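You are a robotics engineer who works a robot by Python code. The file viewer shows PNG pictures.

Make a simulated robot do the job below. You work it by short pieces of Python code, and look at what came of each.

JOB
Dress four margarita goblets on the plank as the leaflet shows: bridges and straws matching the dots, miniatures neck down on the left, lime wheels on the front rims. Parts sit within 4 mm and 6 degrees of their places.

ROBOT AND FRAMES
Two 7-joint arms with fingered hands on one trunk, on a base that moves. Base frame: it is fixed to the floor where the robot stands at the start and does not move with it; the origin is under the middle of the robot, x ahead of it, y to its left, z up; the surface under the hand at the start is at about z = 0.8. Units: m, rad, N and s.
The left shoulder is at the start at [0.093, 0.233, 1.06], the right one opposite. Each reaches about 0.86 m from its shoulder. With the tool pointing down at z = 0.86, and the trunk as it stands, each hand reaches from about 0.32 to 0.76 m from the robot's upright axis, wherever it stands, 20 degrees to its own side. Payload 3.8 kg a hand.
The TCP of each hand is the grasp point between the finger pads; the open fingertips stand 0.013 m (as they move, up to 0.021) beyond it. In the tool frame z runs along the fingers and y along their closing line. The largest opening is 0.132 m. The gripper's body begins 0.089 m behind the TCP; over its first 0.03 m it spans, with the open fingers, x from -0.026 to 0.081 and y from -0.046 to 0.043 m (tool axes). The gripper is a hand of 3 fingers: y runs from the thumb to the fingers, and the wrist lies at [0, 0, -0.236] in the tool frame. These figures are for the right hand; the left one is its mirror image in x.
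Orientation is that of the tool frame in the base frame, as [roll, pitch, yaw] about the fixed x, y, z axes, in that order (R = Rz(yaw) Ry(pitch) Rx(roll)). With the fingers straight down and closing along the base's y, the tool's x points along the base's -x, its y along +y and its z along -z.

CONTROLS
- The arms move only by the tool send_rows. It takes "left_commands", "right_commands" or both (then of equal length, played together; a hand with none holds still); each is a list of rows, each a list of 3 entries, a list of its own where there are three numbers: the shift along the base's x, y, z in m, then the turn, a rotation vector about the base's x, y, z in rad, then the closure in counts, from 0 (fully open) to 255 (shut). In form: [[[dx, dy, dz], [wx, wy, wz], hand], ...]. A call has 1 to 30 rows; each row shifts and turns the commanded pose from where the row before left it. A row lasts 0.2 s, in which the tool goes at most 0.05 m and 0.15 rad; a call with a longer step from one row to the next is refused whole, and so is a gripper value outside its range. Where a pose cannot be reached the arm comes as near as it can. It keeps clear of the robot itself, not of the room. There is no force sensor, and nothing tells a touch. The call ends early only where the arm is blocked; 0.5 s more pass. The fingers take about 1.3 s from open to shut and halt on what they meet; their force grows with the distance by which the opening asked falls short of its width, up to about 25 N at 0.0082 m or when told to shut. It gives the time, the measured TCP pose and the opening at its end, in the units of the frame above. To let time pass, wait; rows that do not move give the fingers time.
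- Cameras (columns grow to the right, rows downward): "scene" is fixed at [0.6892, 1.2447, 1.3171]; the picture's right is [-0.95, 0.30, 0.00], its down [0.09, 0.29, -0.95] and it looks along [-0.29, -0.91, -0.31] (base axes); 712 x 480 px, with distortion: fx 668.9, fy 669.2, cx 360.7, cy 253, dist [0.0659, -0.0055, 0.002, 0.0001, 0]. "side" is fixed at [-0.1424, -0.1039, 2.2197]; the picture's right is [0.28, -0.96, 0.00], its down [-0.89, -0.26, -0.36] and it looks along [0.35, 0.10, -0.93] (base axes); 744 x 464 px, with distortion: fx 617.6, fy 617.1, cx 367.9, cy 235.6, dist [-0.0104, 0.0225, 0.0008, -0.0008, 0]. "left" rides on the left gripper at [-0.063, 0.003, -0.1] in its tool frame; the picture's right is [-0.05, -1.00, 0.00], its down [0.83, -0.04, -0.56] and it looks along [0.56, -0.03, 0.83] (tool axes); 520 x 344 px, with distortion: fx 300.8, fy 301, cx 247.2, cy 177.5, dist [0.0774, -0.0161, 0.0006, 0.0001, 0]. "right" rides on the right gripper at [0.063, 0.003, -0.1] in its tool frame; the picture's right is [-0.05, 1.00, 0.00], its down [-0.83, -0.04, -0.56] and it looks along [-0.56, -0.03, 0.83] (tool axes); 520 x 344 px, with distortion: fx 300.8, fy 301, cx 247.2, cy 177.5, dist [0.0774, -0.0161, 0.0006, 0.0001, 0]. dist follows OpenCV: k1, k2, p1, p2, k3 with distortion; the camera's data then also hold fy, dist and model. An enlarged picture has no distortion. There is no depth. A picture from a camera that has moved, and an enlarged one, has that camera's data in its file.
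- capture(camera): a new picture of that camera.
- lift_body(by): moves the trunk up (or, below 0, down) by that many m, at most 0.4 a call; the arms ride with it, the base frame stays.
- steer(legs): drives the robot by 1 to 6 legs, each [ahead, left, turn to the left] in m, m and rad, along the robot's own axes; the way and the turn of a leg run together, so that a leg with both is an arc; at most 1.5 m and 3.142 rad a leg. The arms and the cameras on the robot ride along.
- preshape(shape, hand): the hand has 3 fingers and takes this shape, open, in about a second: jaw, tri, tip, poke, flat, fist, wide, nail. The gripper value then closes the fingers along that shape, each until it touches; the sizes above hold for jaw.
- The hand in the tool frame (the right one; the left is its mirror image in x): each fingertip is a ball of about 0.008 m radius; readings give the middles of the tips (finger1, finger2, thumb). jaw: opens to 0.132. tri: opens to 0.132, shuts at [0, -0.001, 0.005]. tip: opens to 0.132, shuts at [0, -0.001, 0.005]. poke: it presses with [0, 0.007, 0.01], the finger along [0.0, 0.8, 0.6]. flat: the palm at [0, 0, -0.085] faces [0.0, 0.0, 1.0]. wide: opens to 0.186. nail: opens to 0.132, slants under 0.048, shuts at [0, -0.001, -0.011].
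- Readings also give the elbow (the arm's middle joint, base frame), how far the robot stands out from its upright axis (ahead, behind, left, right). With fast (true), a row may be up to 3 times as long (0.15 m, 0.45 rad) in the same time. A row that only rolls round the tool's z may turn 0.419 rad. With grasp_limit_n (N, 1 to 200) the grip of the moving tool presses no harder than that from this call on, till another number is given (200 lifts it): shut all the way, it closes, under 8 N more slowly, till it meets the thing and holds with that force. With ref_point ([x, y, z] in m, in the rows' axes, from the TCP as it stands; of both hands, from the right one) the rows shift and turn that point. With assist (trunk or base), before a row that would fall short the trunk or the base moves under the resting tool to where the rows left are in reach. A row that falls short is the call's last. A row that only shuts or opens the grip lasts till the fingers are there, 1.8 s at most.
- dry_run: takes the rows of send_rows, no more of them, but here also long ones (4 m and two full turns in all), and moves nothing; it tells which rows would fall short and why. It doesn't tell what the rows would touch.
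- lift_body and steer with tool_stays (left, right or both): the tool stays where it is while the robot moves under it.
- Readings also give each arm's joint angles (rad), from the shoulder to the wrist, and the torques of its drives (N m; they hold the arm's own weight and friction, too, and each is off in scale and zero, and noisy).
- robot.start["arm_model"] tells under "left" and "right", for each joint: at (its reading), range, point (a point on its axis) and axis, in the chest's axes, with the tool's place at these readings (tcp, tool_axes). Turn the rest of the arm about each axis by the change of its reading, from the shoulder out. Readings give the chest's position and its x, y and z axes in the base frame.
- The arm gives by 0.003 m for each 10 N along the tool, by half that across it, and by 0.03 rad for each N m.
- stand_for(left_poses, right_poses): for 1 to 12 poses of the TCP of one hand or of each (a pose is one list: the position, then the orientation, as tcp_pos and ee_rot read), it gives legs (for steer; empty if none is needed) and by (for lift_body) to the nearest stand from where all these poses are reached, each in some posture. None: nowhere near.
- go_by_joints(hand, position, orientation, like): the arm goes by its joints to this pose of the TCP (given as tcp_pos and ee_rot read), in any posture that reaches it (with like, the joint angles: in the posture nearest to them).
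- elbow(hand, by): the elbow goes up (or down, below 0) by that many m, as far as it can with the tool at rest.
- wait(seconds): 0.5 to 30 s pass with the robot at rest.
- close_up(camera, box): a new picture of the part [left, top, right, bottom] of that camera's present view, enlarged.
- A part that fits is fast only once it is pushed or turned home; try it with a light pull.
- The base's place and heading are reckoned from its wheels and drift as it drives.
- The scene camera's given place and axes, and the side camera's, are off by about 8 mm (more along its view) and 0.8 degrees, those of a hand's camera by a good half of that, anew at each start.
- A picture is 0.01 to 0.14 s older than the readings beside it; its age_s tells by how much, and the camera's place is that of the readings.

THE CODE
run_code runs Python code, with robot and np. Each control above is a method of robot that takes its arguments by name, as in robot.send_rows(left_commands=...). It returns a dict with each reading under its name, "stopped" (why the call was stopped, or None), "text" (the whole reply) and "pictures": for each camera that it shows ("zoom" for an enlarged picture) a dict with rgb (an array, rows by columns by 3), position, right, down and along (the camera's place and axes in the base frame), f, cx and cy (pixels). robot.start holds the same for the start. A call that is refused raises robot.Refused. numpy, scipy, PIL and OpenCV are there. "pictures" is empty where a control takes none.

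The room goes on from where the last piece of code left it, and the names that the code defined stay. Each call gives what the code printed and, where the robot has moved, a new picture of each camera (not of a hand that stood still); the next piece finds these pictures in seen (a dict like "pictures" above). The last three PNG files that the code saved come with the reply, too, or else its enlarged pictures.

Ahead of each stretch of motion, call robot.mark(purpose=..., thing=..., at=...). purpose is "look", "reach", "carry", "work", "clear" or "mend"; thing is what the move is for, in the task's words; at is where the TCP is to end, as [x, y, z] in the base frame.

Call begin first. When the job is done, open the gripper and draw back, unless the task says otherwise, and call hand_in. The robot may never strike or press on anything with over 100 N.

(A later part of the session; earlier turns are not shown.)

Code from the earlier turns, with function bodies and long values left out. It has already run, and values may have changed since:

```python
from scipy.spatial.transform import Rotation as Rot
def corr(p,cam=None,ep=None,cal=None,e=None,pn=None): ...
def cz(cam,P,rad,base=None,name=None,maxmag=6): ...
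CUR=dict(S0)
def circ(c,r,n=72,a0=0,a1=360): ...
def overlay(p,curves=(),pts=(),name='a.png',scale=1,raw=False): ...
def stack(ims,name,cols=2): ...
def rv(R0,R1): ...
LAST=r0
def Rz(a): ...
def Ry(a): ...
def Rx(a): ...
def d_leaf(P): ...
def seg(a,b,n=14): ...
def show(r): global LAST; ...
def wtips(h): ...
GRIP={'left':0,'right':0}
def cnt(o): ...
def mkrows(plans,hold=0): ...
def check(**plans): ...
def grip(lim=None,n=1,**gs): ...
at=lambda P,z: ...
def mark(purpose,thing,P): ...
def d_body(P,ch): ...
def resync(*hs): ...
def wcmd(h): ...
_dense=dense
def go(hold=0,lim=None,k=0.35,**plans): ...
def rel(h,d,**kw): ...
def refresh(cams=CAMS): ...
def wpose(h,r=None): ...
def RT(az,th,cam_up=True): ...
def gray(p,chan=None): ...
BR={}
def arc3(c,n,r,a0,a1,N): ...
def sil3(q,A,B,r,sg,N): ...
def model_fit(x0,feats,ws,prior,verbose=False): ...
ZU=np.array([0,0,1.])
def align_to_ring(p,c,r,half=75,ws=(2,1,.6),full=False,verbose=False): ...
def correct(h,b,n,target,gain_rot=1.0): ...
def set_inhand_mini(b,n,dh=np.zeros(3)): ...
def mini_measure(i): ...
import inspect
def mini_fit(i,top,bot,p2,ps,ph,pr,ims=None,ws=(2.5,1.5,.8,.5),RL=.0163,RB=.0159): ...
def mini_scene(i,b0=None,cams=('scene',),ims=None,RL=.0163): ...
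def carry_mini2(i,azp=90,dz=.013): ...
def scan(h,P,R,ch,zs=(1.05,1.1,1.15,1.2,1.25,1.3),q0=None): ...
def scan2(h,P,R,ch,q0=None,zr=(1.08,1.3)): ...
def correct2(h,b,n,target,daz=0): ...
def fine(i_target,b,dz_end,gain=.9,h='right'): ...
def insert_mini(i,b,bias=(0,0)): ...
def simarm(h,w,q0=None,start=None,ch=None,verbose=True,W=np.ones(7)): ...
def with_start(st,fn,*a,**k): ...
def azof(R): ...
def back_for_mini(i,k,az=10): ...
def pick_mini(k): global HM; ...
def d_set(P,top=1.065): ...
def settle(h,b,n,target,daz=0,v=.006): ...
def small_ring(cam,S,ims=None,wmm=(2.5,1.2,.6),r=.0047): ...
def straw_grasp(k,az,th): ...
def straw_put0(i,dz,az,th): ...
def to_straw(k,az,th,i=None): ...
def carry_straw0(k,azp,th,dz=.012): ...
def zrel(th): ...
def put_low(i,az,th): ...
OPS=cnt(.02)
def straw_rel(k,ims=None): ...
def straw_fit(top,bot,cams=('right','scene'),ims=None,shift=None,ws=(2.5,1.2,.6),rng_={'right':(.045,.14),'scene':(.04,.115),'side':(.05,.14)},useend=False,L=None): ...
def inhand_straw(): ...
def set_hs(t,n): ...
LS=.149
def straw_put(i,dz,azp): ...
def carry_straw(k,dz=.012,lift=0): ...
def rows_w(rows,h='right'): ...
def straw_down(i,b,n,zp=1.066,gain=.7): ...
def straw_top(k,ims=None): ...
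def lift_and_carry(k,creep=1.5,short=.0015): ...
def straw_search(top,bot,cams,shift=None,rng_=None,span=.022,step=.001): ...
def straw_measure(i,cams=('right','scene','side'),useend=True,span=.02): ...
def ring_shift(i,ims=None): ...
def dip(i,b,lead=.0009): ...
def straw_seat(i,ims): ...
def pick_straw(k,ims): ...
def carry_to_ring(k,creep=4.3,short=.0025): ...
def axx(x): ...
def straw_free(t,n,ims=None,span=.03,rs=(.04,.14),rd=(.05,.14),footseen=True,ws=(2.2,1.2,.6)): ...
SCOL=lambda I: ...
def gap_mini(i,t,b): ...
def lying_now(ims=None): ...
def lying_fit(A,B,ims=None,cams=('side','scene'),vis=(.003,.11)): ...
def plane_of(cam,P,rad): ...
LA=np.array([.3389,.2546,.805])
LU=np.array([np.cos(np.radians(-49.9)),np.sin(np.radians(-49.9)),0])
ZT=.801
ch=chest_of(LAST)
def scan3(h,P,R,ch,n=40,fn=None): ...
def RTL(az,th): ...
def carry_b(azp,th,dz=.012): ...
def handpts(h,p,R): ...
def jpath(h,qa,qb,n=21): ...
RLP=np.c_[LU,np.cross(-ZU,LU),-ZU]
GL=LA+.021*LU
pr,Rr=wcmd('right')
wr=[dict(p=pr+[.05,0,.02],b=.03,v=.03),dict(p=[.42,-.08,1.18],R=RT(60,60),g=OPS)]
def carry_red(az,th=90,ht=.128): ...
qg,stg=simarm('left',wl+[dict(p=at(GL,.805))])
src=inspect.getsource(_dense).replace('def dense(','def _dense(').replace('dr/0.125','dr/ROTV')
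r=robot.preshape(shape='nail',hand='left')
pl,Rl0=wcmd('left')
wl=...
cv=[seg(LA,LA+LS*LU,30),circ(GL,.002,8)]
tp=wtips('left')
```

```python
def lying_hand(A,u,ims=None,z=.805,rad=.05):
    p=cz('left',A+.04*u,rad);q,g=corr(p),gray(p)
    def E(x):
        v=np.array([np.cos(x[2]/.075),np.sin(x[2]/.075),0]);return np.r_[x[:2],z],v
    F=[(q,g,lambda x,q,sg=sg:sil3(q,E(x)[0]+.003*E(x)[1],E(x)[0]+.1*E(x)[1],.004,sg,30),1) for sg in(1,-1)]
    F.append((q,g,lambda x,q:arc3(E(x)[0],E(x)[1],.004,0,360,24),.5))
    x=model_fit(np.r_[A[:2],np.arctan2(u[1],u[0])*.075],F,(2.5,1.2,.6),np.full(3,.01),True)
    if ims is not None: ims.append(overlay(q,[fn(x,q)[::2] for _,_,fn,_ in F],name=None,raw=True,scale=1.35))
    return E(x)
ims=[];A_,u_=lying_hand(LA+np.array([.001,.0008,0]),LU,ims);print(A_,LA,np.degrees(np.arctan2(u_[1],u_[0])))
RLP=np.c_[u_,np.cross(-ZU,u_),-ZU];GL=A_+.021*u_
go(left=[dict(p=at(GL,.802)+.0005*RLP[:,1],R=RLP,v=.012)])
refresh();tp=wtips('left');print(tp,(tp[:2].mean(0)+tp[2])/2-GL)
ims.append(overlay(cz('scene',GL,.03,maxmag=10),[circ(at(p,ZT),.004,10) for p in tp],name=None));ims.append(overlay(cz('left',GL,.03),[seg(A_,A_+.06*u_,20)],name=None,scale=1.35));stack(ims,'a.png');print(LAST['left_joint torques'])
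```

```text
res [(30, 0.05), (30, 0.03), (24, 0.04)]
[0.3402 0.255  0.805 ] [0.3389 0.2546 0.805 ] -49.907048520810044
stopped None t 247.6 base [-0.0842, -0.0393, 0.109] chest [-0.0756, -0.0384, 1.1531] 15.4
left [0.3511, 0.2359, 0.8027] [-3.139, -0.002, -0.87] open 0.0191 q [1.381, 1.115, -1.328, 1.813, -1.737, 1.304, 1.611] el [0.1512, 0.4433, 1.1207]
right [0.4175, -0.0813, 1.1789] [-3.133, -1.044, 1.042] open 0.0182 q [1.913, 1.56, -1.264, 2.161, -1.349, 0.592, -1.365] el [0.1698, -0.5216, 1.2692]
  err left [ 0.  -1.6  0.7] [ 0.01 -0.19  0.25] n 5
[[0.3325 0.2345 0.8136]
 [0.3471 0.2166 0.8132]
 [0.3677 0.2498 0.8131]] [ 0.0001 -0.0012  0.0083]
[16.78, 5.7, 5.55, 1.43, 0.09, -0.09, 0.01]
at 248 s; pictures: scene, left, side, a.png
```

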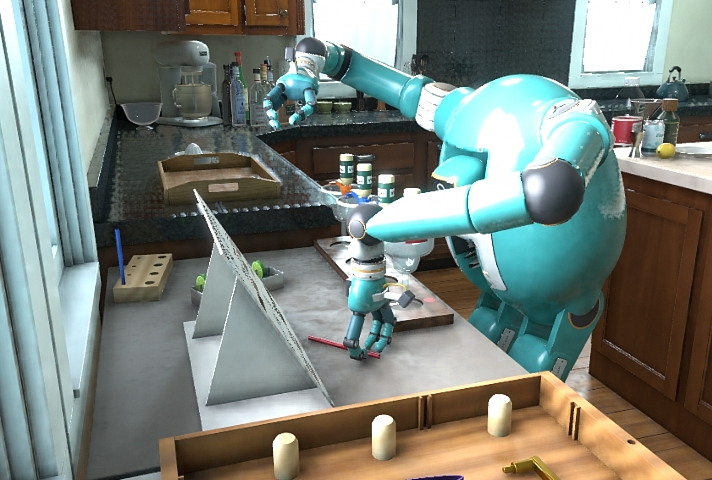

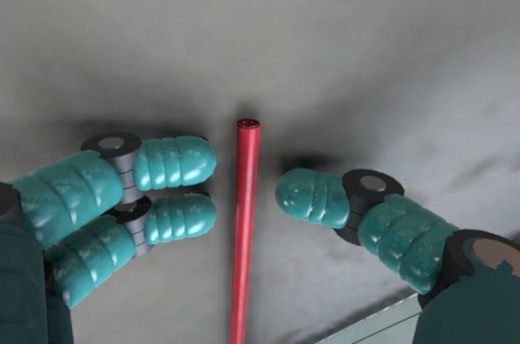

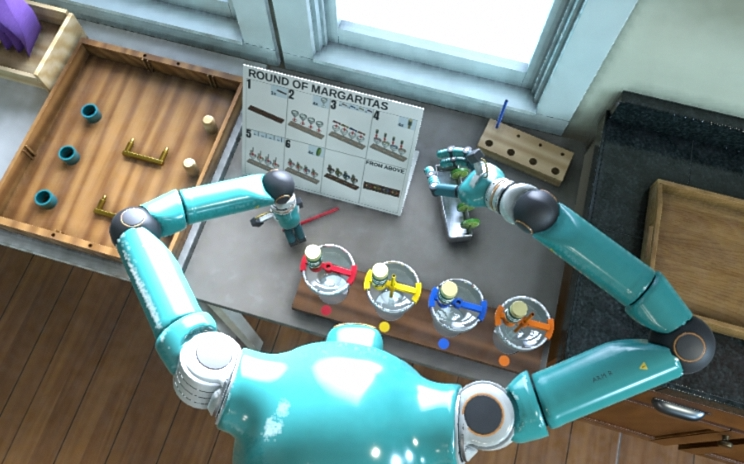

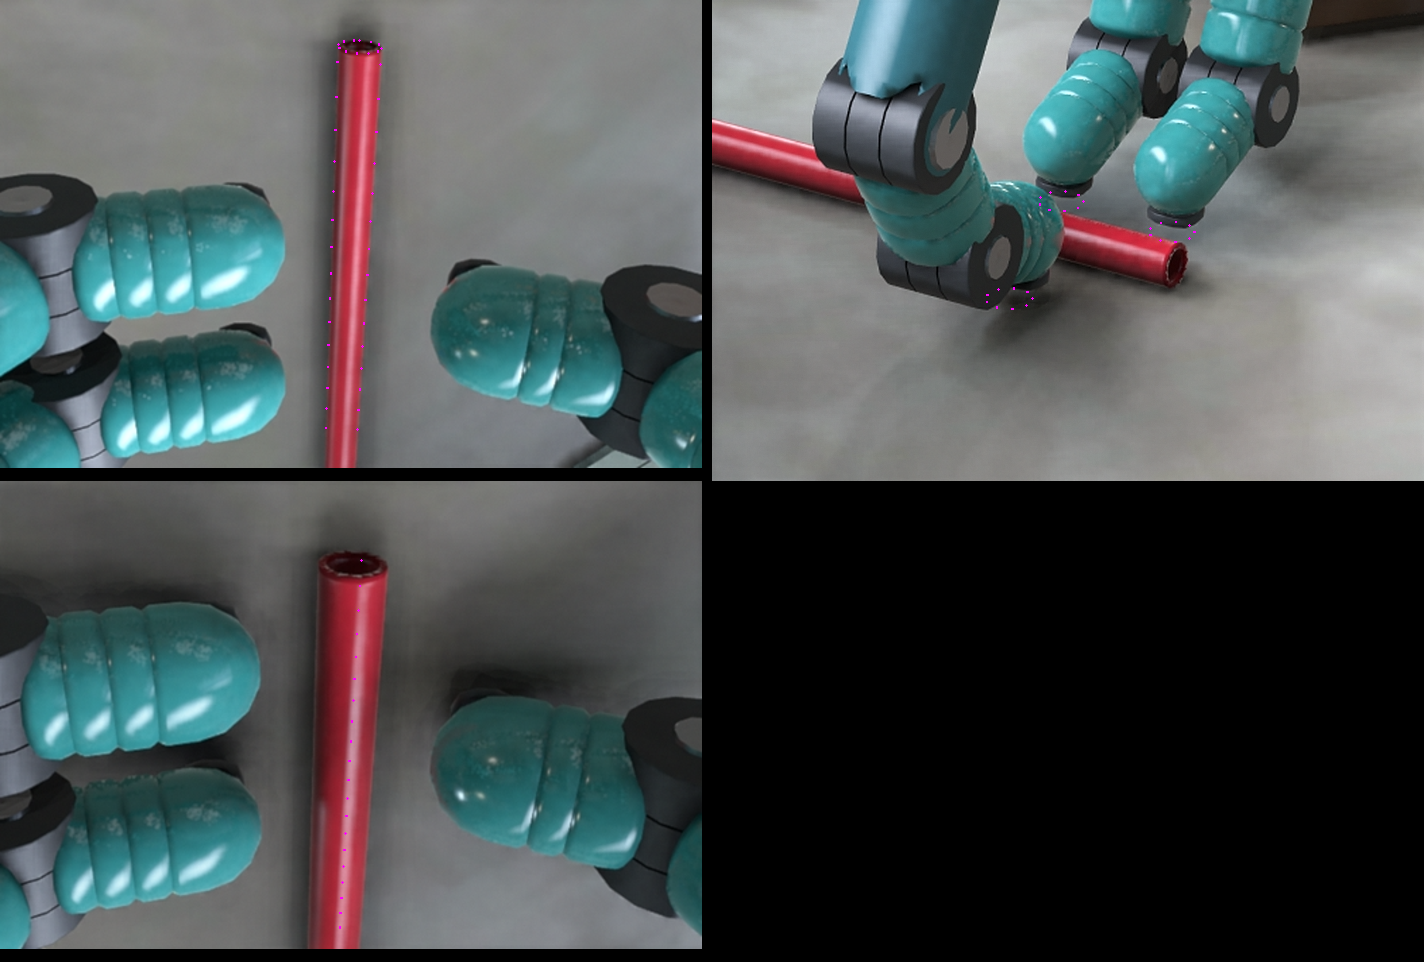

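```python
go(k=0,left=[rel('left',[0,0,-.0042],v=.003)]);print(LAST['left_fingertips'],LAST['left_joint torques'])
refresh();ims=[overlay(cz('scene',GL,.03,maxmag=10),[circ(at(p,ZT),.004,10) for p in wtips('left')],name=None)]
grip(lim=5,left=255);print(LAST['left_joint torques'])
refresh();ims.append(overlay(cz('left',GL,.03),[],name=None,scale=1.35))
rows_w([[0,0,.008]]*3,h='left');print(LAST['left_fingertips'])
refresh();ims.append(overlay(cz('scene',GL+.04*u_+[0,0,.02],.05),[],name=None));ims.append(overlay(cz('left',GL+[0,0,.024],.03),[],name=None,scale=1.35));stack(ims,'a.png')
```

```text
stopped None t 248.3 base [-0.0842, -0.0393, 0.109] chest [-0.0756, -0.0385, 1.1531] 15.4
left [0.3514, 0.237, 0.7972] [-3.139, -0.002, -0.87] open 0.0191 q [1.374, 1.112, -1.332, 1.813, -1.745, 1.299, 1.613] el [0.1526, 0.4466, 1.1168]
right [0.4176, -0.0814, 1.1788] [-3.133, -1.044, 1.041] open 0.0182 q [1.913, 1.56, -1.264, 2.161, -1.349, 0.592, -1.365] el [0.1698, -0.5216, 1.2692]
  err left [ 0.3  0.1 -0.8] [ 0.01 -0.12  0.16] n 2
[[-0.0114, 0.0177, -0.0115], [0.0117, 0.0182, -0.011], [-0.0003, -0.019, -0.0109]] [16.69, 5.27, 5.66, 1.3, 0.14, -0.03, 0.0]
stopped None t 249.7 base [-0.0842, -0.0393, 0.109] chest [-0.0756, -0.0385, 1.1531] 15.4
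left [0.3516, 0.237, 0.7976] [-3.139, -0.002, -0.87] open 0.0025 q [1.375, 1.114, -1.332, 1.813, -1.745, 1.299, 1.613] el [0.1526, 0.4466, 1.1168]
right [0.4175, -0.0814, 1.1788] [-3.133, -1.044, 1.041] open 0.0182 q [1.913, 1.56, -1.264, 2.161, -1.349, 0.592, -1.365] el [0.1698, -0.5216, 1.2692]
left [[-0.0119, 0.0079, -0.0107], [0.0122, 0.0077, -0.0103], [-0.0001, -0.0105, -0.0128]]
[16.19, 5.37, 5.15, 1.44, 0.19, -0.03, 0.01]
stopped None t 250.6 base [-0.0842, -0.0393, 0.109] chest [-0.0757, -0.0385, 1.1531] 15.4
left [0.3506, 0.2377, 0.8227] [-3.138, -0.002, -0.87] open 0.0022 q [1.405, 1.141, -1.307, 1.845, -1.709, 1.337, 1.614] el [0.1507, 0.4455, 1.1287]
right [0.4175, -0.0814, 1.179] [-3.133, -1.044, 1.042] open 0.0182 q [1.913, 1.56, -1.264, 2.161, -1.349, 0.59, -1.365] el [0.1707, -0.5211, 1.2685]
[[-0.0119, 0.0079, -0.0107], [0.0122, 0.0077, -0.0103], [-0.0001, -0.0105, -0.0128]]
at 251 s; pictures: scene, left, side, a.png
```

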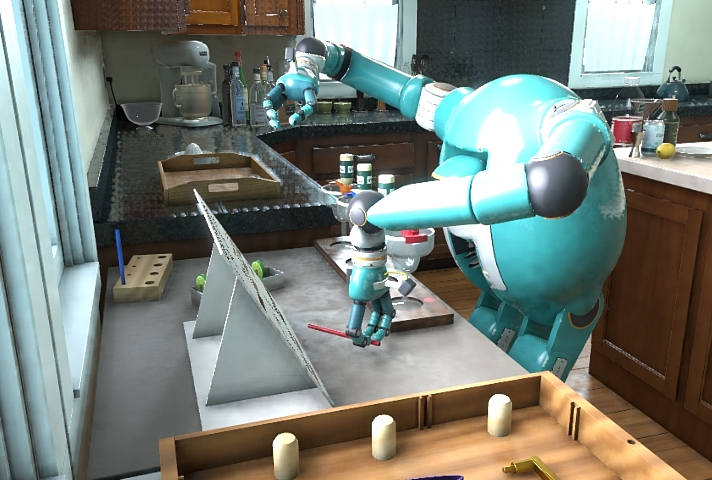

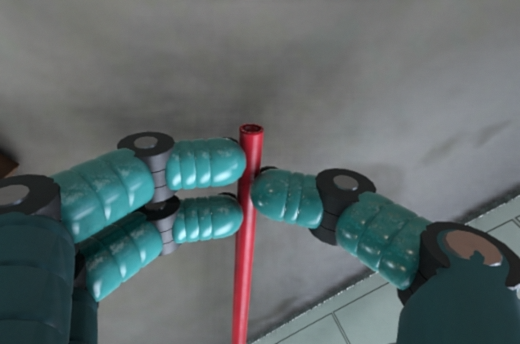

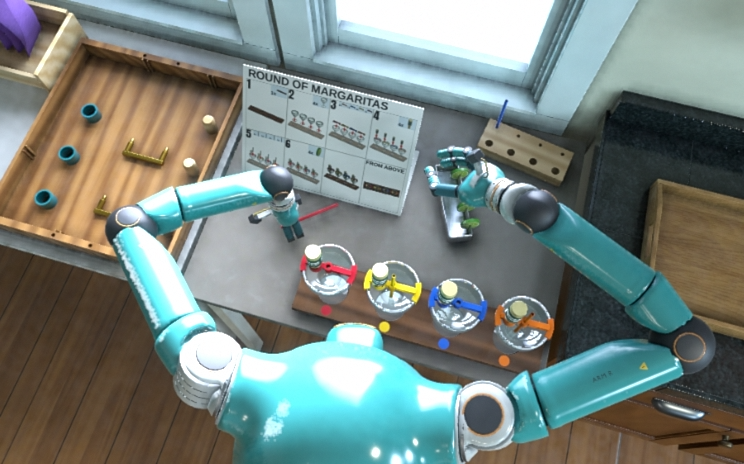

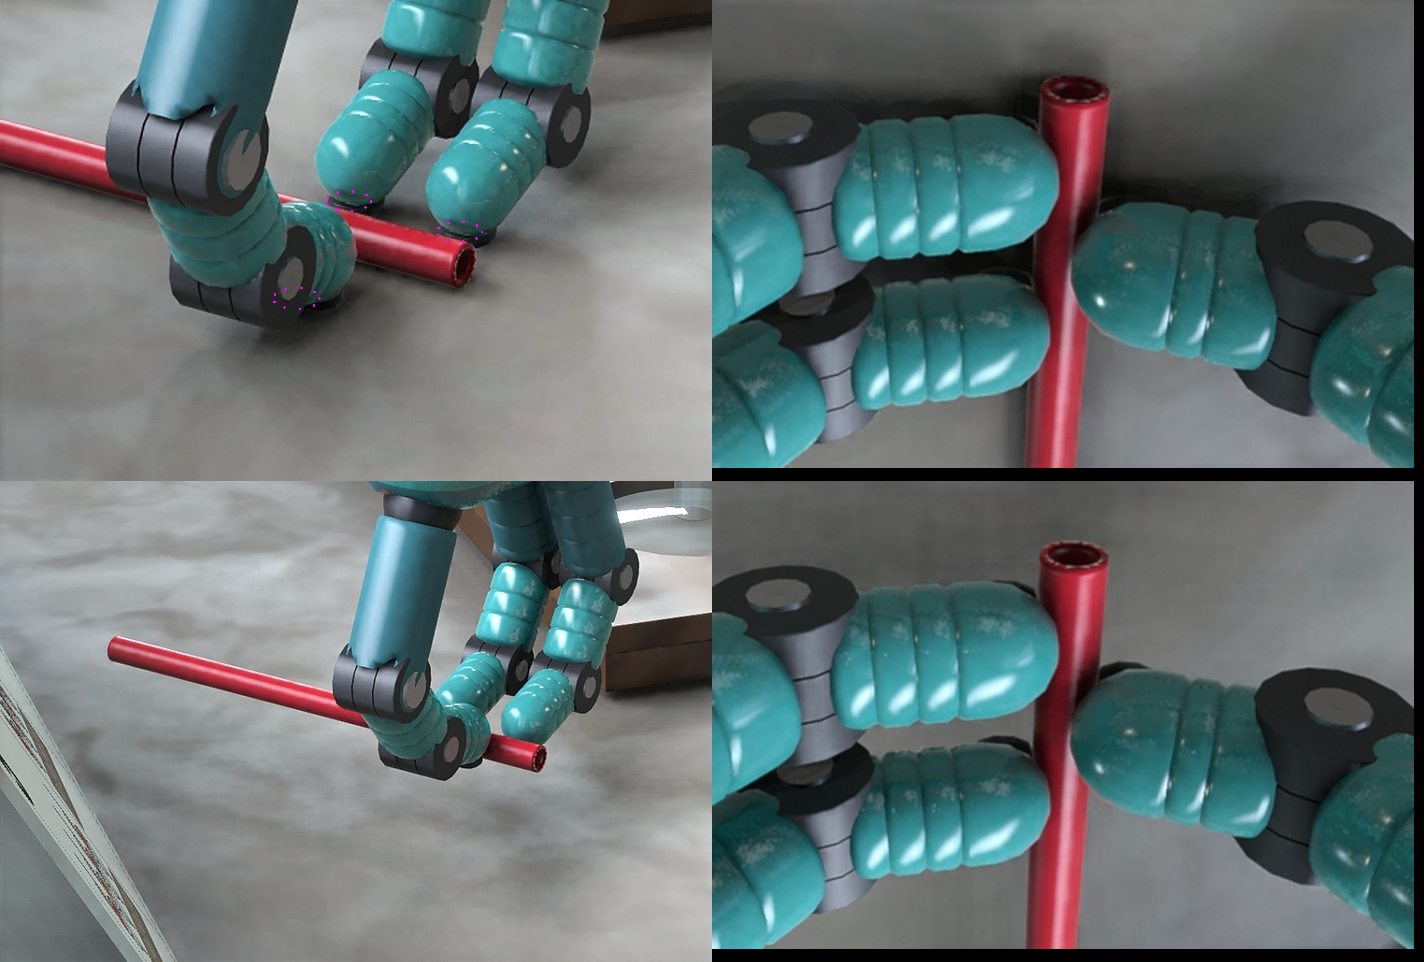

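```python
def straw_gen(h,t,n,views,ims=None,ws=(2.2,1.2,.6),ends=('side',),prior=.003,shift=None):
    "views: {cam:(a,b)} visible stretch from the top; ends: cameras that see the foot"
    F=[];Q=[]
    def endarc(x,q):
        t_,n_=axx(x);c=t_-LS*n_;v=c-q['position'];v/=np.linalg.norm(v);e1=-n_-(-n_@v)*v;e1=e1-(e1@n_)*n_;e1/=np.linalg.norm(e1);e2=np.cross(n_,e1);a=np.radians(np.linspace(-55,55,12))
        return c+.004*(np.cos(a)[:,None]*e1+np.sin(a)[:,None]*e2)
    for c,(a,b) in views.items():
        b2=LS if c in ends else b;p=cz(c,t-n*(a+b2)/2,(b2-a)/2+.012,maxmag=8) if c!=h else cz(c,t-n*(a+b)*.45,.04);q,g=corr(p),gray(p);Q.append(q)
        for sg in(1,-1): F.append((q,g,lambda x,q,sg=sg,a=a,b=b:sil3(q,axx(x)[0]-a*axx(x)[1],axx(x)[0]-b*axx(x)[1],.004,sg,24),1))
        if c in ends: F.append((q,g,endarc,1))
    p=cz(h,t,.018);q,g=corr(p),gray(p);Q.append(q)
    F.append((q,g,lambda x,q:arc3(axx(x)[0],axx(x)[1],.003,0,360,24),.5));F.append((q,g,lambda x,q:arc3(axx(x)[0],axx(x)[1],.004,0,360,24),.5))
    x=model_fit(np.r_[t,t-LS*n],F,ws,np.array([prior]*3+[.01]*3),True);t,n=axx(x)
    if ims is not None:
        for q in Q: ims.append(overlay(q,[fn(x,qq)[::2] for qq,g,fn,w in F if qq is q],name=None,raw=True))
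    pp,Rm=wpose(h);print('top',t,'foot',t-LS*n,'in hand',(Rm.T@(t-pp)*1000).round(1),(Rm.T@n).round(3));return t,n
ims=[];t,n=straw_gen('left',A_+[0,0,.0245]+.001*np.array([.765,.644,0]),-u_,{'left':(.05,.11),'scene':(.07,.145),'side':(.08,.145)},ims,ends=('side','scene'));stack(ims,'a.png')
pp,Rm=wpose('left');HL=dict(top=Rm.T@(t-pp),n=Rm.T@n)
def red_put(dz,az):
    R0=RTL(az,90);R=Rot.from_rotvec(np.cross(R0@HL['n'],ZU)).as_matrix()@R0
    return BR[0][1]+[0,0,dz+LS]-R@HL['top'],R
def straw_clear(h,w,H,start=None):
    rows,smp=mkrows({h:w});out=[]
    for p,R in zip(*smp[h]):
        t=p+R@H['top'];P=seg(t,t-LS*R@H['n'],30);HP=handpts(h,p,R);out.append([P[:,2].min()-ZT,d_leaf(P).min(),d_set(P).min(),d_body(P,ch).min(),d_set(HP).min(),d_leaf(HP).min(),d_body(HP,ch).min()])
    return np.array(out)
p0,R0=wcmd('left')
for az in(-88,-95):
    T,R=red_put(.010,az)
    for mid in(None,(20,0),(0,25),(-20,0),(0,-25)):
        Rm_=Rot.from_rotvec(rv(R0,R)*.5).as_matrix()@R0
        if mid: Rm_=Rm_@Rx(mid[0])@Rz(mid[1])
        w=[dict(p=p0+[0,0,.02],v=.012,b=.01),dict(p=[.33,.21,1.02],R=Rm_,b=.06),dict(p=T+[.055,.02,.012],R=R,b=.03),dict(p=T+[0,0,.006],b=.006),dict(p=T)]
        print(az,mid);simarm('left',w+[dict(p=T-[0,0,.1])]);print('  clear',straw_clear('left',w,HL)[2:-3].min(0).round(3))
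```

```text
res [(24, 0.19), (24, 0.34), (15, 0.34), (24, 0.29), (12, 0.04), (24, 0.14), (24, 0.1), (12, 0.06), (23, 0.11), (22, 0.12)]
top [0.3411 0.2556 0.8257] foot [0.4353 0.1401 0.8291] in hand [-20.3  -2.3  -3.9] [-1.    -0.019  0.021]
-88 None
 rows 30 maxerr 0.0000 max q4 2.31 min margins [1.42 0.9  1.27 0.21 1.17 0.19 0.14] clear set 0.116 leaf 0.140
  elbow z [1.13 1.14 1.15 1.16 1.16 1.16 1.16 1.16 1.16 1.16 1.17 1.18 1.2  1.18 1.15] end q [ 1.02  1.52 -1.18  2.21  0.22  0.75  2.54] el [0.027 0.515 1.146]
  clear [0.045 0.039 0.016 0.189 0.038 0.083 0.159]
-88 (20, 0)
 rows 31 maxerr 0.0000 max q4 2.30 min margins [1.29 0.91 1.27 0.21 1.17 0.05 0.11] clear set 0.116 leaf 0.146
  elbow z [1.13 1.14 1.16 1.17 1.17 1.18 1.18 1.18 1.17 1.17 1.17 1.18 1.19 1.19 1.16 1.15] end q [ 1.02  1.52 -1.19  2.21  0.22  0.75  2.53] el [0.027 0.515 1.147]
  clear [0.046 0.039 0.016 0.19  0.04  0.084 0.16 ]
-88 (0, 25)
 rows 31 maxerr 0.0000 max q4 2.31 min margins [1.45 0.9  1.27 0.21 1.17 0.18 0.17] clear set 0.116 leaf 0.141
  elbow z [1.13 1.14 1.15 1.16 1.16 1.15 1.15 1.15 1.15 1.16 1.17 1.18 1.2  1.2  1.17 1.15] end q [ 1.07  1.53 -1.24  2.21  0.25  0.76  2.5 ] el [0.03  0.514 1.152]
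  clear [0.046 0.039 0.016 0.191 0.037 0.084 0.161]
-88 (-20, 0)
 rows 31 maxerr 0.0000 max q4 2.30 min margins [1.5  0.91 1.27 0.21 1.17 0.28 0.14] clear set 0.116 leaf 0.133
  elbow z [1.13 1.14 1.15 1.15 1.15 1.14 1.14 1.14 1.14 1.15 1.16 1.17 1.19 1.19 1.16 1.14] end q [ 1.01  1.52 -1.17  2.21  0.21  0.75  2.54] el [0.026 0.515 1.145]
  clear [0.045 0.039 0.016 0.19  0.038 0.084 0.16 ]
-88 (0, -25)
 rows 31 maxerr 0.0000 max q4 2.30 min margins [1.39 0.92 1.27 0.21 1.17 0.17 0.05] clear set 0.116 leaf 0.133
  elbow z [1.13 1.14 1.15 1.15 1.16 1.16 1.16 1.17 1.17 1.17 1.17 1.18 1.19 1.19 1.15 1.14] end q [ 0.97  1.51 -1.12  2.21  0.19  0.75  2.57] el [0.024 0.516 1.14 ]
  clear [0.046 0.033 0.016 0.19  0.041 0.084 0.161]
-95 None
 rows 30 maxerr 0.0000 max q4 2.21 min margins [1.4  0.98 1.27 0.3  1.17 0.13 0.08] clear set 0.116 leaf 0.135
  elbow z [1.13 1.14 1.15 1.16 1.16 1.16 1.16 1.16 1.16 1.16 1.17 1.18 1.19 1.17 1.14] end q [ 1.1   1.46 -1.22  2.12  0.12  0.88  2.64] el [0.047 0.508 1.141]
  clear [0.046 0.039 0.016 0.19  0.039 0.084 0.161]
-95 (20, 0)
 rows 30 maxerr 0.0000 max q4 2.21 min margins [1.25 0.97 1.26 0.3  1.17 0.02 0.1 ] clear set 0.116 leaf 0.139
  elbow z [1.13 1.14 1.16 1.17 1.18 1.19 1.19 1.18 1.18 1.18 1.18 1.19 1.2  1.18 1.15] end q [ 1.17  1.47 -1.31  2.12  0.17  0.88  2.59] el [0.051 0.507 1.15 ]
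  clear [0.046 0.039 0.016 0.191 0.041 0.084 0.163]
-95 (0, 25)
 rows 30 maxerr 0.0000 max q4 2.21 min margins [1.43 0.97 1.27 0.3  1.17 0.12 0.12] clear set 0.116 leaf 0.132
  elbow z [1.13 1.14 1.15 1.16 1.16 1.16 1.15 1.15 1.16 1.16 1.17 1.18 1.2  1.18 1.15] end q [ 1.15  1.47 -1.29  2.12  0.16  0.88  2.6 ] el [0.05  0.507 1.148]
  clear [0.045 0.039 0.016 0.188 0.038 0.083 0.16 ]
-95 (-20, 0)
 rows 30 maxerr 0.0000 max q4 2.21 min margins [1.49 0.98 1.27 0.3  1.17 0.24 0.08] clear set 0.116 leaf 0.128
  elbow z [1.13 1.14 1.15 1.15 1.15 1.14 1.14 1.14 1.14 1.15 1.16 1.18 1.19 1.17 1.14] end q [ 1.09  1.46 -1.21  2.12  0.12  0.88  2.64] el [0.046 0.509 1.14 ]
  clear [0.046 0.039 0.016 0.191 0.038 0.084 0.163]
-95 (0, -25)
 rows 30 maxerr 0.0000 max q4 2.21 min margins [1.37 0.98 1.27 0.3  1.17 0.13 0.02] clear set 0.116 leaf 0.130
  elbow z [1.13 1.14 1.15 1.16 1.16 1.16 1.17 1.17 1.17 1.17 1.17 1.17 1.19 1.16 1.14] end q [ 1.05  1.46 -1.16  2.12  0.09  0.87  2.67] el [0.044 0.509 1.134]
  clear [0.046 0.033 0.016 0.192 0.04  0.084 0.163]
at 251 s; pictures: a.png
```

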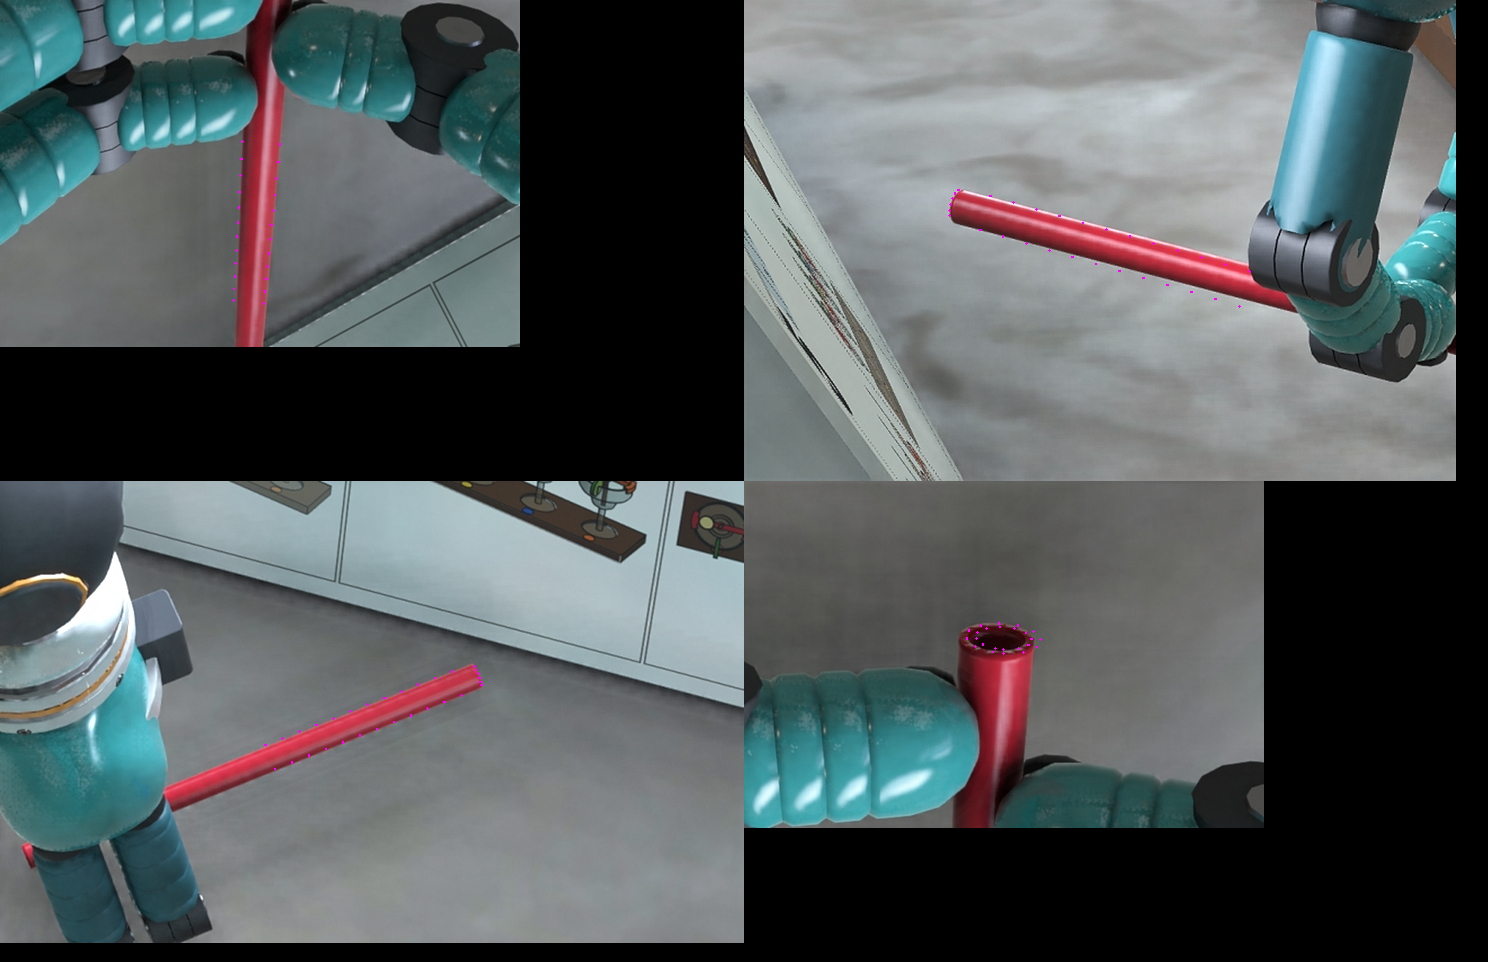

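```python
import inspect
refresh()
p0,R0=wpose('left');print(p0,R0.round(3))
T,R=red_put(.010,-88);print(T,R.round(3))
Rm=Rot.from_rotvec(rv(R0,R)*.5).as_matrix()@R0
print(np.degrees(np.linalg.norm(rv(R0,R))))
w=[dict(p=p0+[0,0,.02],v=.012),dict(p=np.array([.33,.21,1.02]),R=Rm),dict(p=T+[.055,.02,.012],R=R),dict(p=T+[0,0,.006]),dict(p=T)]
simarm('left',w);print(straw_clear('left',w,HL).round(3))
ims=[CUR['left'],CUR['scene'],CUR['side']]
t=p0+R0@HL['top']
ims.append(cz('left',t,.03))
stack(ims,'a.png')
```

```text
[0.3525 0.2386 0.8219] [[ 0.647 -0.763  0.003]
 [-0.763 -0.647  0.   ]
 [ 0.002 -0.003 -1.   ]]
[0.2287 0.0847 1.129 ] [[-0.018  0.999  0.035]
 [-0.022  0.035 -0.999]
 [-1.    -0.019  0.021]]
154.3367140618975
 rows 28 maxerr 0.0000 max q4 2.31 min margins [1.42 0.89 1.27 0.2  1.17 0.18 0.14] clear set 0.116 leaf 0.141
  elbow z [1.13 1.14 1.15 1.15 1.16 1.16 1.16 1.16 1.16 1.16 1.17 1.18 1.19 1.2 ] end q [ 1.18  1.68 -1.07  2.31  0.32  0.74  2.74] el [0.007 0.517 1.202]
[[0.025 0.029 0.135 0.38  0.066 0.073 0.298]
 [0.034 0.034 0.135 0.377 0.066 0.079 0.295]
 [0.046 0.041 0.134 0.373 0.065 0.084 0.292]
 [0.054 0.042 0.134 0.37  0.066 0.088 0.294]
 [0.062 0.04  0.134 0.365 0.069 0.093 0.292]
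 [0.072 0.041 0.132 0.358 0.071 0.101 0.291]
 [0.082 0.043 0.128 0.35  0.07  0.11  0.286]
 [0.092 0.046 0.124 0.343 0.071 0.12  0.284]
 [0.101 0.049 0.12  0.337 0.072 0.13  0.283]
 [0.109 0.053 0.115 0.329 0.079 0.134 0.283]
 [0.116 0.058 0.111 0.321 0.083 0.139 0.283]
 [0.124 0.064 0.107 0.313 0.082 0.141 0.285]
 [0.132 0.072 0.103 0.306 0.081 0.141 0.289]
 [0.139 0.08  0.102 0.298 0.082 0.142 0.288]
 [0.144 0.09  0.1   0.288 0.084 0.145 0.282]
 [0.148 0.1   0.1   0.279 0.087 0.15  0.276]
 [0.152 0.112 0.094 0.269 0.079 0.157 0.269]
 [0.155 0.124 0.085 0.259 0.073 0.165 0.256]
 [0.16  0.138 0.079 0.249 0.065 0.176 0.241]
 [0.164 0.153 0.075 0.241 0.052 0.189 0.227]
 [0.17  0.169 0.072 0.233 0.042 0.204 0.214]
 [0.177 0.185 0.065 0.226 0.038 0.214 0.202]
 [0.184 0.202 0.052 0.22  0.043 0.221 0.191]
 [0.193 0.22  0.036 0.215 0.054 0.23  0.183]
 [0.2   0.239 0.017 0.207 0.065 0.24  0.175]
 [0.207 0.26  0.016 0.191 0.074 0.253 0.161]
 [0.207 0.283 0.013 0.162 0.077 0.276 0.135]
 [0.204 0.296 0.011 0.144 0.07  0.289 0.117]
 [0.199 0.296 0.008 0.141 0.064 0.289 0.112]]
at 251 s; pictures: a.png
```

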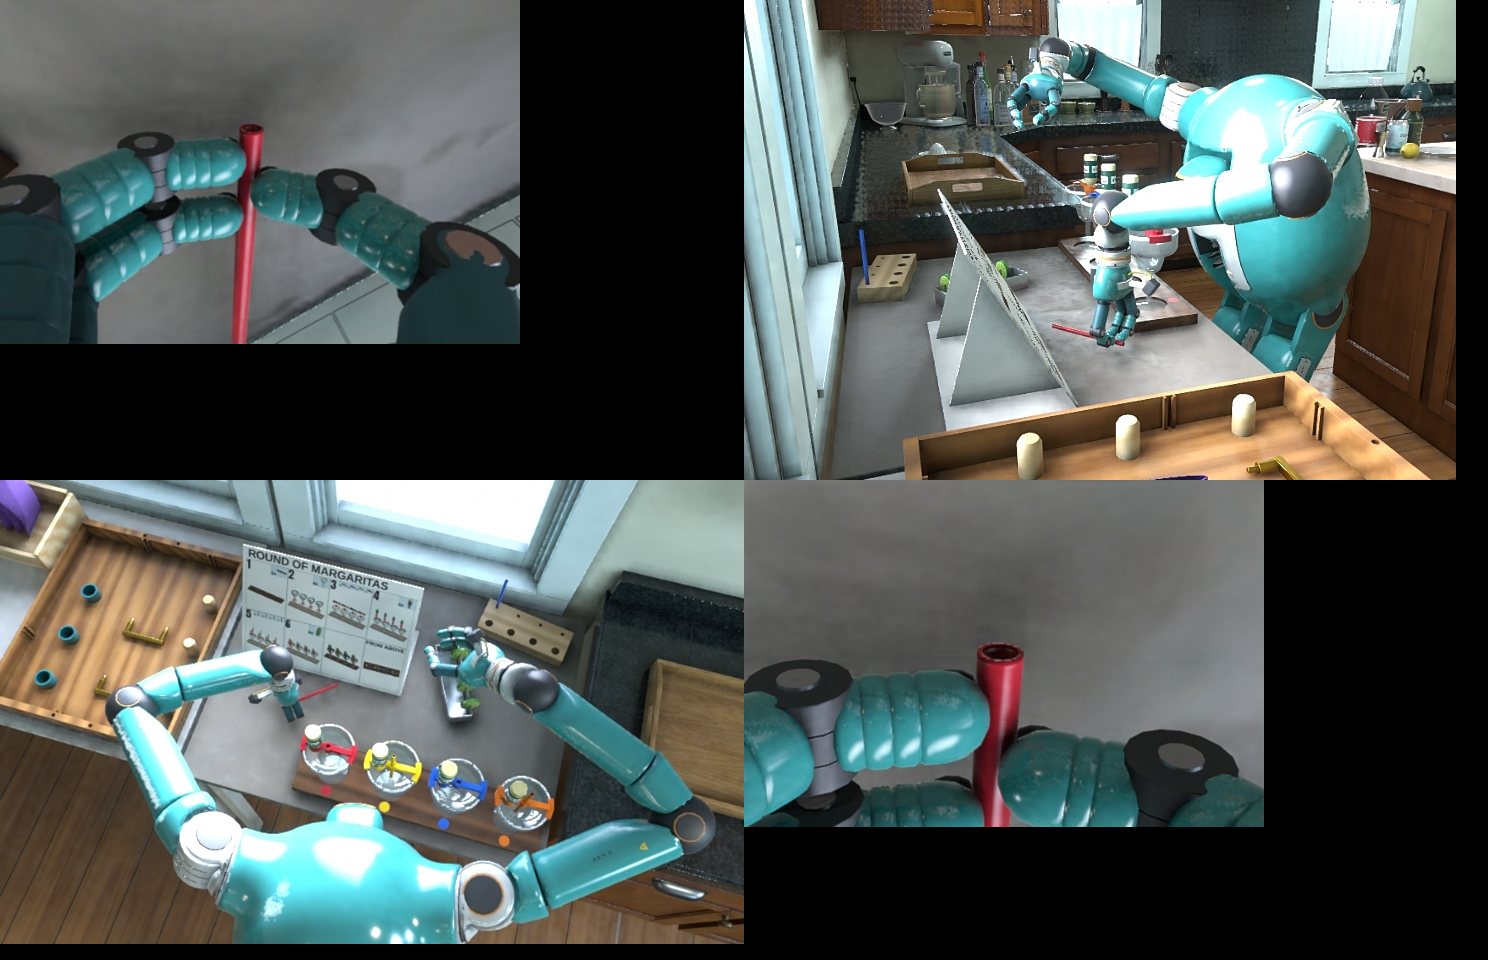

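```python
T,R=red_put(.016,-88);T=T+[0,-.002,0]
w=[dict(p=p0+[0,0,.02],v=.012),dict(p=np.array([.33,.205,1.02]),R=Rm),dict(p=T+[.055,.010,.010],R=R),dict(p=T)]
simarm('left',w);print(straw_clear('left',w,HL).round(3)[-8:])
if check(left=w):
    mark('carry','red straw',red_put(-.09,-88)[0])
    go(left=w)
    refresh()
    p,Rm_=wpose('left');t=p+Rm_@HL['top'];n=Rm_@HL['n']
    ims=[overlay(cz(c,t-n*.075,.09),[seg(t,t-LS*n,12)],name=None) for c in('scene','side')]+[CUR['left']]
    stack(ims,'a.png')
```

```text
rows 28 maxerr 0.0000 max q4 2.32 min margins [1.42 0.89 1.27 0.2  1.17 0.18 0.12] clear set 0.116 leaf 0.141
  elbow z [1.13 1.14 1.15 1.15 1.16 1.16 1.16 1.16 1.16 1.16 1.17 1.18 1.19 1.2 ] end q [ 1.18  1.68 -1.05  2.32  0.32  0.73  2.76] el [0.007 0.516 1.203]
[[0.179 0.185 0.062 0.222 0.037 0.215 0.198]
 [0.186 0.203 0.049 0.217 0.044 0.222 0.187]
 [0.195 0.221 0.033 0.212 0.057 0.231 0.179]
 [0.203 0.239 0.018 0.203 0.066 0.24  0.172]
 [0.209 0.259 0.018 0.19  0.075 0.252 0.157]
 [0.209 0.281 0.018 0.162 0.077 0.275 0.134]
 [0.206 0.294 0.014 0.146 0.073 0.288 0.12 ]
 [0.205 0.299 0.014 0.14  0.068 0.292 0.113]]
28 rows: every row is in reach
stopped None t 256.6 base [-0.0842, -0.0393, 0.109] chest [-0.0757, -0.0384, 1.1532] 15.4
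left [0.2263, 0.0833, 1.1352] [-0.841, 1.543, -2.38] open 0.0022 q [1.19, 1.681, -1.058, 2.314, 0.319, 0.731, 2.761] el [0.0053, 0.5159, 1.2034]
right [0.4175, -0.0814, 1.1788] [-3.133, -1.044, 1.041] open 0.0182 q [1.913, 1.56, -1.264, 2.161, -1.349, 0.59, -1.365] el [0.1707, -0.5215, 1.2667]
  err left [0.4 1.2 0.2] [0.14 0.1  0.01] n 28
at 257 s; pictures: scene, left, side, a.png
```

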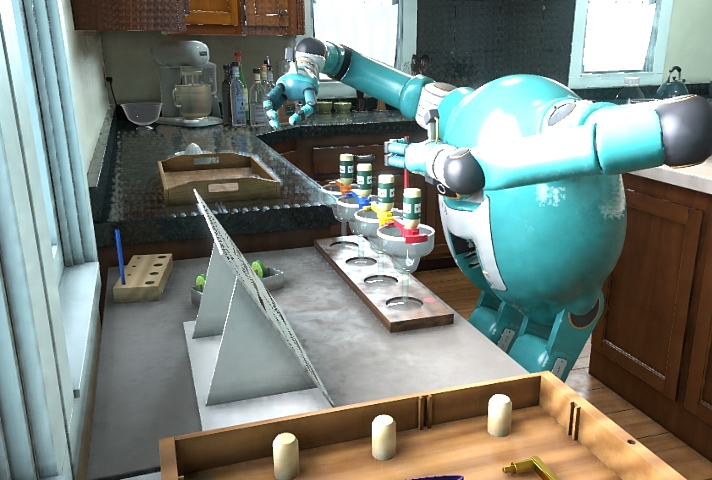

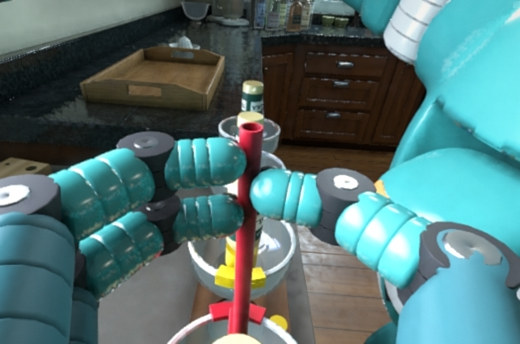

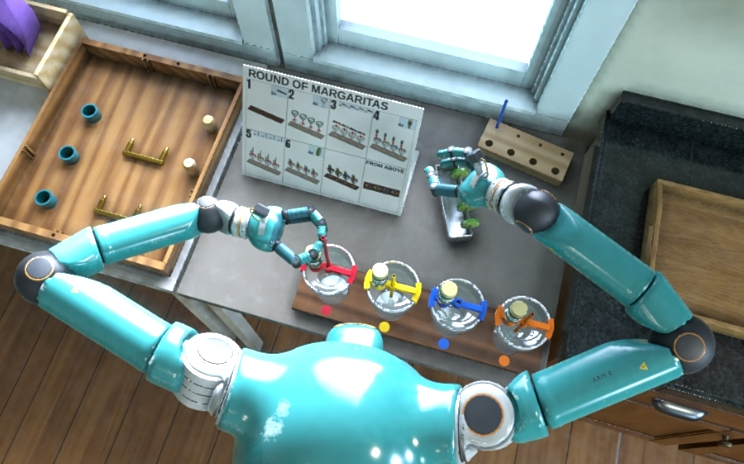

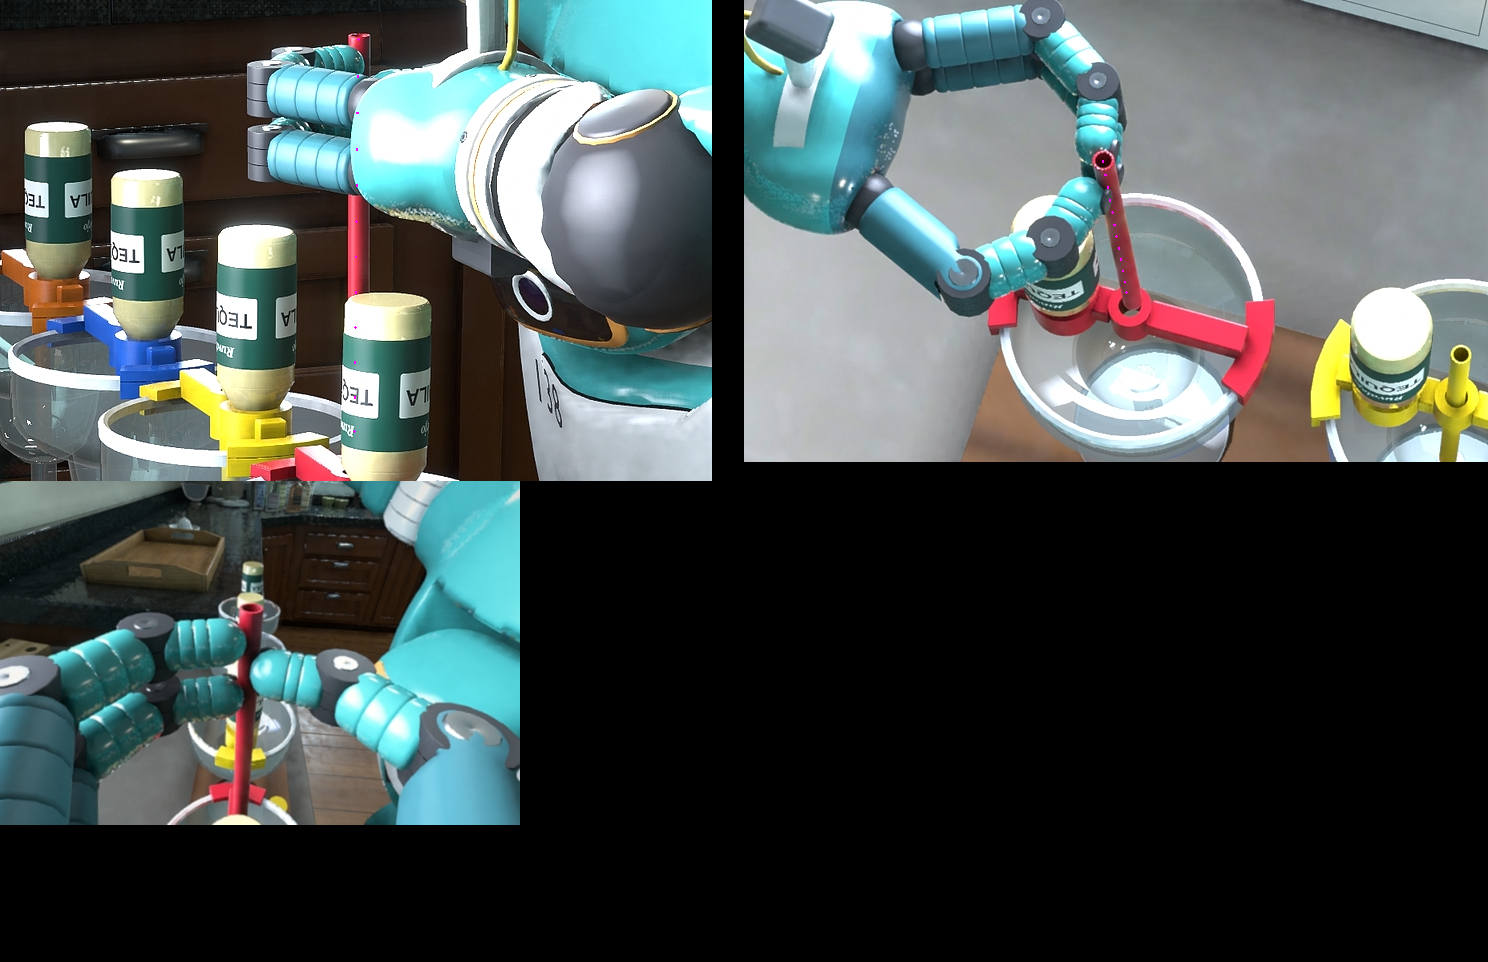

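```python
ims=[]
t1,n1=straw_gen('left',t+[0,-.001,-.001],Rx(-.5)@n,{'scene':(.058,.088),'side':(.035,.14),'left':(.06,.12)},ims,ends=('side',),ws=(3,2.2,1.2,.6))
stack(ims,'a.png')
print(BR[0], np.degrees(n1[:2]))
```

```text
res [(24, 0.17), (24, 0.06), (24, 0.06), (24, 0.21), (12, 0.07), (22, 0.52), (24, 0.45), (24, 0.11), (24, 0.14)]
top [0.2273 0.0898 1.1565] foot [0.2237 0.0855 1.0076] in hand [-21.3  -1.9  -5. ] [-1.     0.005 -0.009]
(array([0.2267, 0.1181, 0.9903]), array([0.2267, 0.089 , 0.9903])) [1.3853 1.6575]
at 257 s; pictures: a.png
```

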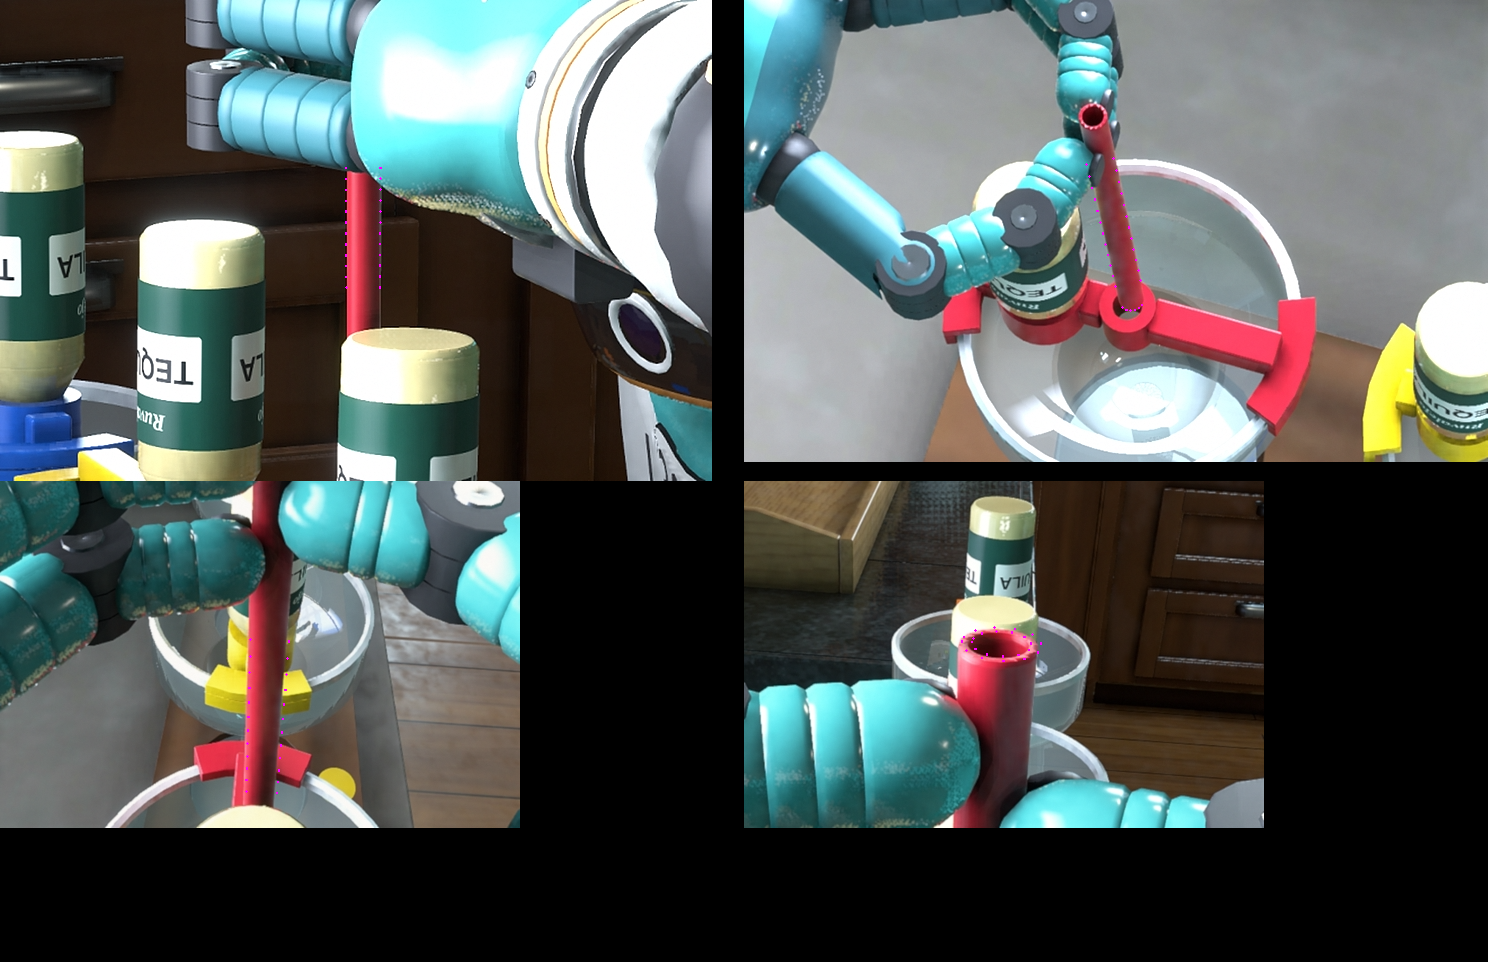

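```python
def red_fix(t,n,ims=None,sc=(.058,.088),sd=(.035,.14),top=True,foot=True,ws=(2.2,1.2,.6)):
    ps,pd=cz('scene',t-n*.045,.055,maxmag=8),cz('side',t-n*.075,.04,maxmag=8);qs,qd=corr(ps),corr(pd);gs,gd=gray(ps),gray(pd);F=[]
    for sg in(1,-1):
        if sc: F.append((qs,gs,lambda x,q,sg=sg:sil3(q,axx(x)[0]-sc[0]*axx(x)[1],axx(x)[0]-sc[1]*axx(x)[1],.004,sg,24),1))
        if top: F.append((qs,gs,lambda x,q,sg=sg:sil3(q,axx(x)[0]-.001*axx(x)[1],axx(x)[0]-.006*axx(x)[1],.004,sg,8),1))
        F.append((qd,gd,lambda x,q,sg=sg:sil3(q,axx(x)[0]-sd[0]*axx(x)[1],axx(x)[0]-sd[1]*axx(x)[1],.004,sg,24),1))
    def endarc(x,q,s=1):
        t_,n_=axx(x);c=t_-LS*n_ if s>0 else t_;n_=n_*s;v=c-q['position'];v/=np.linalg.norm(v);e1=-n_-(-n_@v)*v;e1=e1-(e1@n_)*n_;e1/=np.linalg.norm(e1);e2=np.cross(n_,e1);a=np.radians(np.linspace(-55,55,12))
        return c+.004*(np.cos(a)[:,None]*e1+np.sin(a)[:,None]*e2)
    if foot: F.append((qd,gd,endarc,1))
    if top: F.append((qs,gs,lambda x,q:endarc(x,q,-1),1))
    F.append((qd,gd,lambda x,q:arc3(axx(x)[0],axx(x)[1],.003,0,360,24),1))
    x=model_fit(np.r_[t,t-LS*n],F,ws,np.array([.003]*3+[.01]*3),True);t,n=axx(x)
    if ims is not None:
        for q in(qs,qd): ims.append(overlay(q,[fn(x,qq)[::2] for qq,g,fn,w in F if qq is q],name=None,raw=True))
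    pp,Rm=wpose('left');print('top',t,'foot',t-LS*n,'tilt',np.degrees(n[:2]).round(2),'in hand',(Rm.T@(t-pp)*1000).round(1),(Rm.T@n).round(3));return t,n
ims=[]
t2,n2=red_fix(t1,n1,ims)
S=BR[0][1]
ims.append(overlay(cz('side',S,.015,maxmag=12),[circ(S,.0047,24),circ(S,.009,24),circ(t2-LS*n2,.004,16)],name=None))
stack(ims,'a.png')
```

```text
res [(24, 0.11), (8, 0.13), (24, 0.08), (24, 0.05), (8, 0.14), (24, 0.17), (12, 0.12), (12, 0.12), (24, 0.18)]
top [0.2269 0.089  1.1563] foot [0.2236 0.0856 1.0074] tilt [1.27 1.33] in hand [-21.1  -2.3  -4.2] [-1.     0.002 -0.004]
at 257 s; pictures: a.png
```

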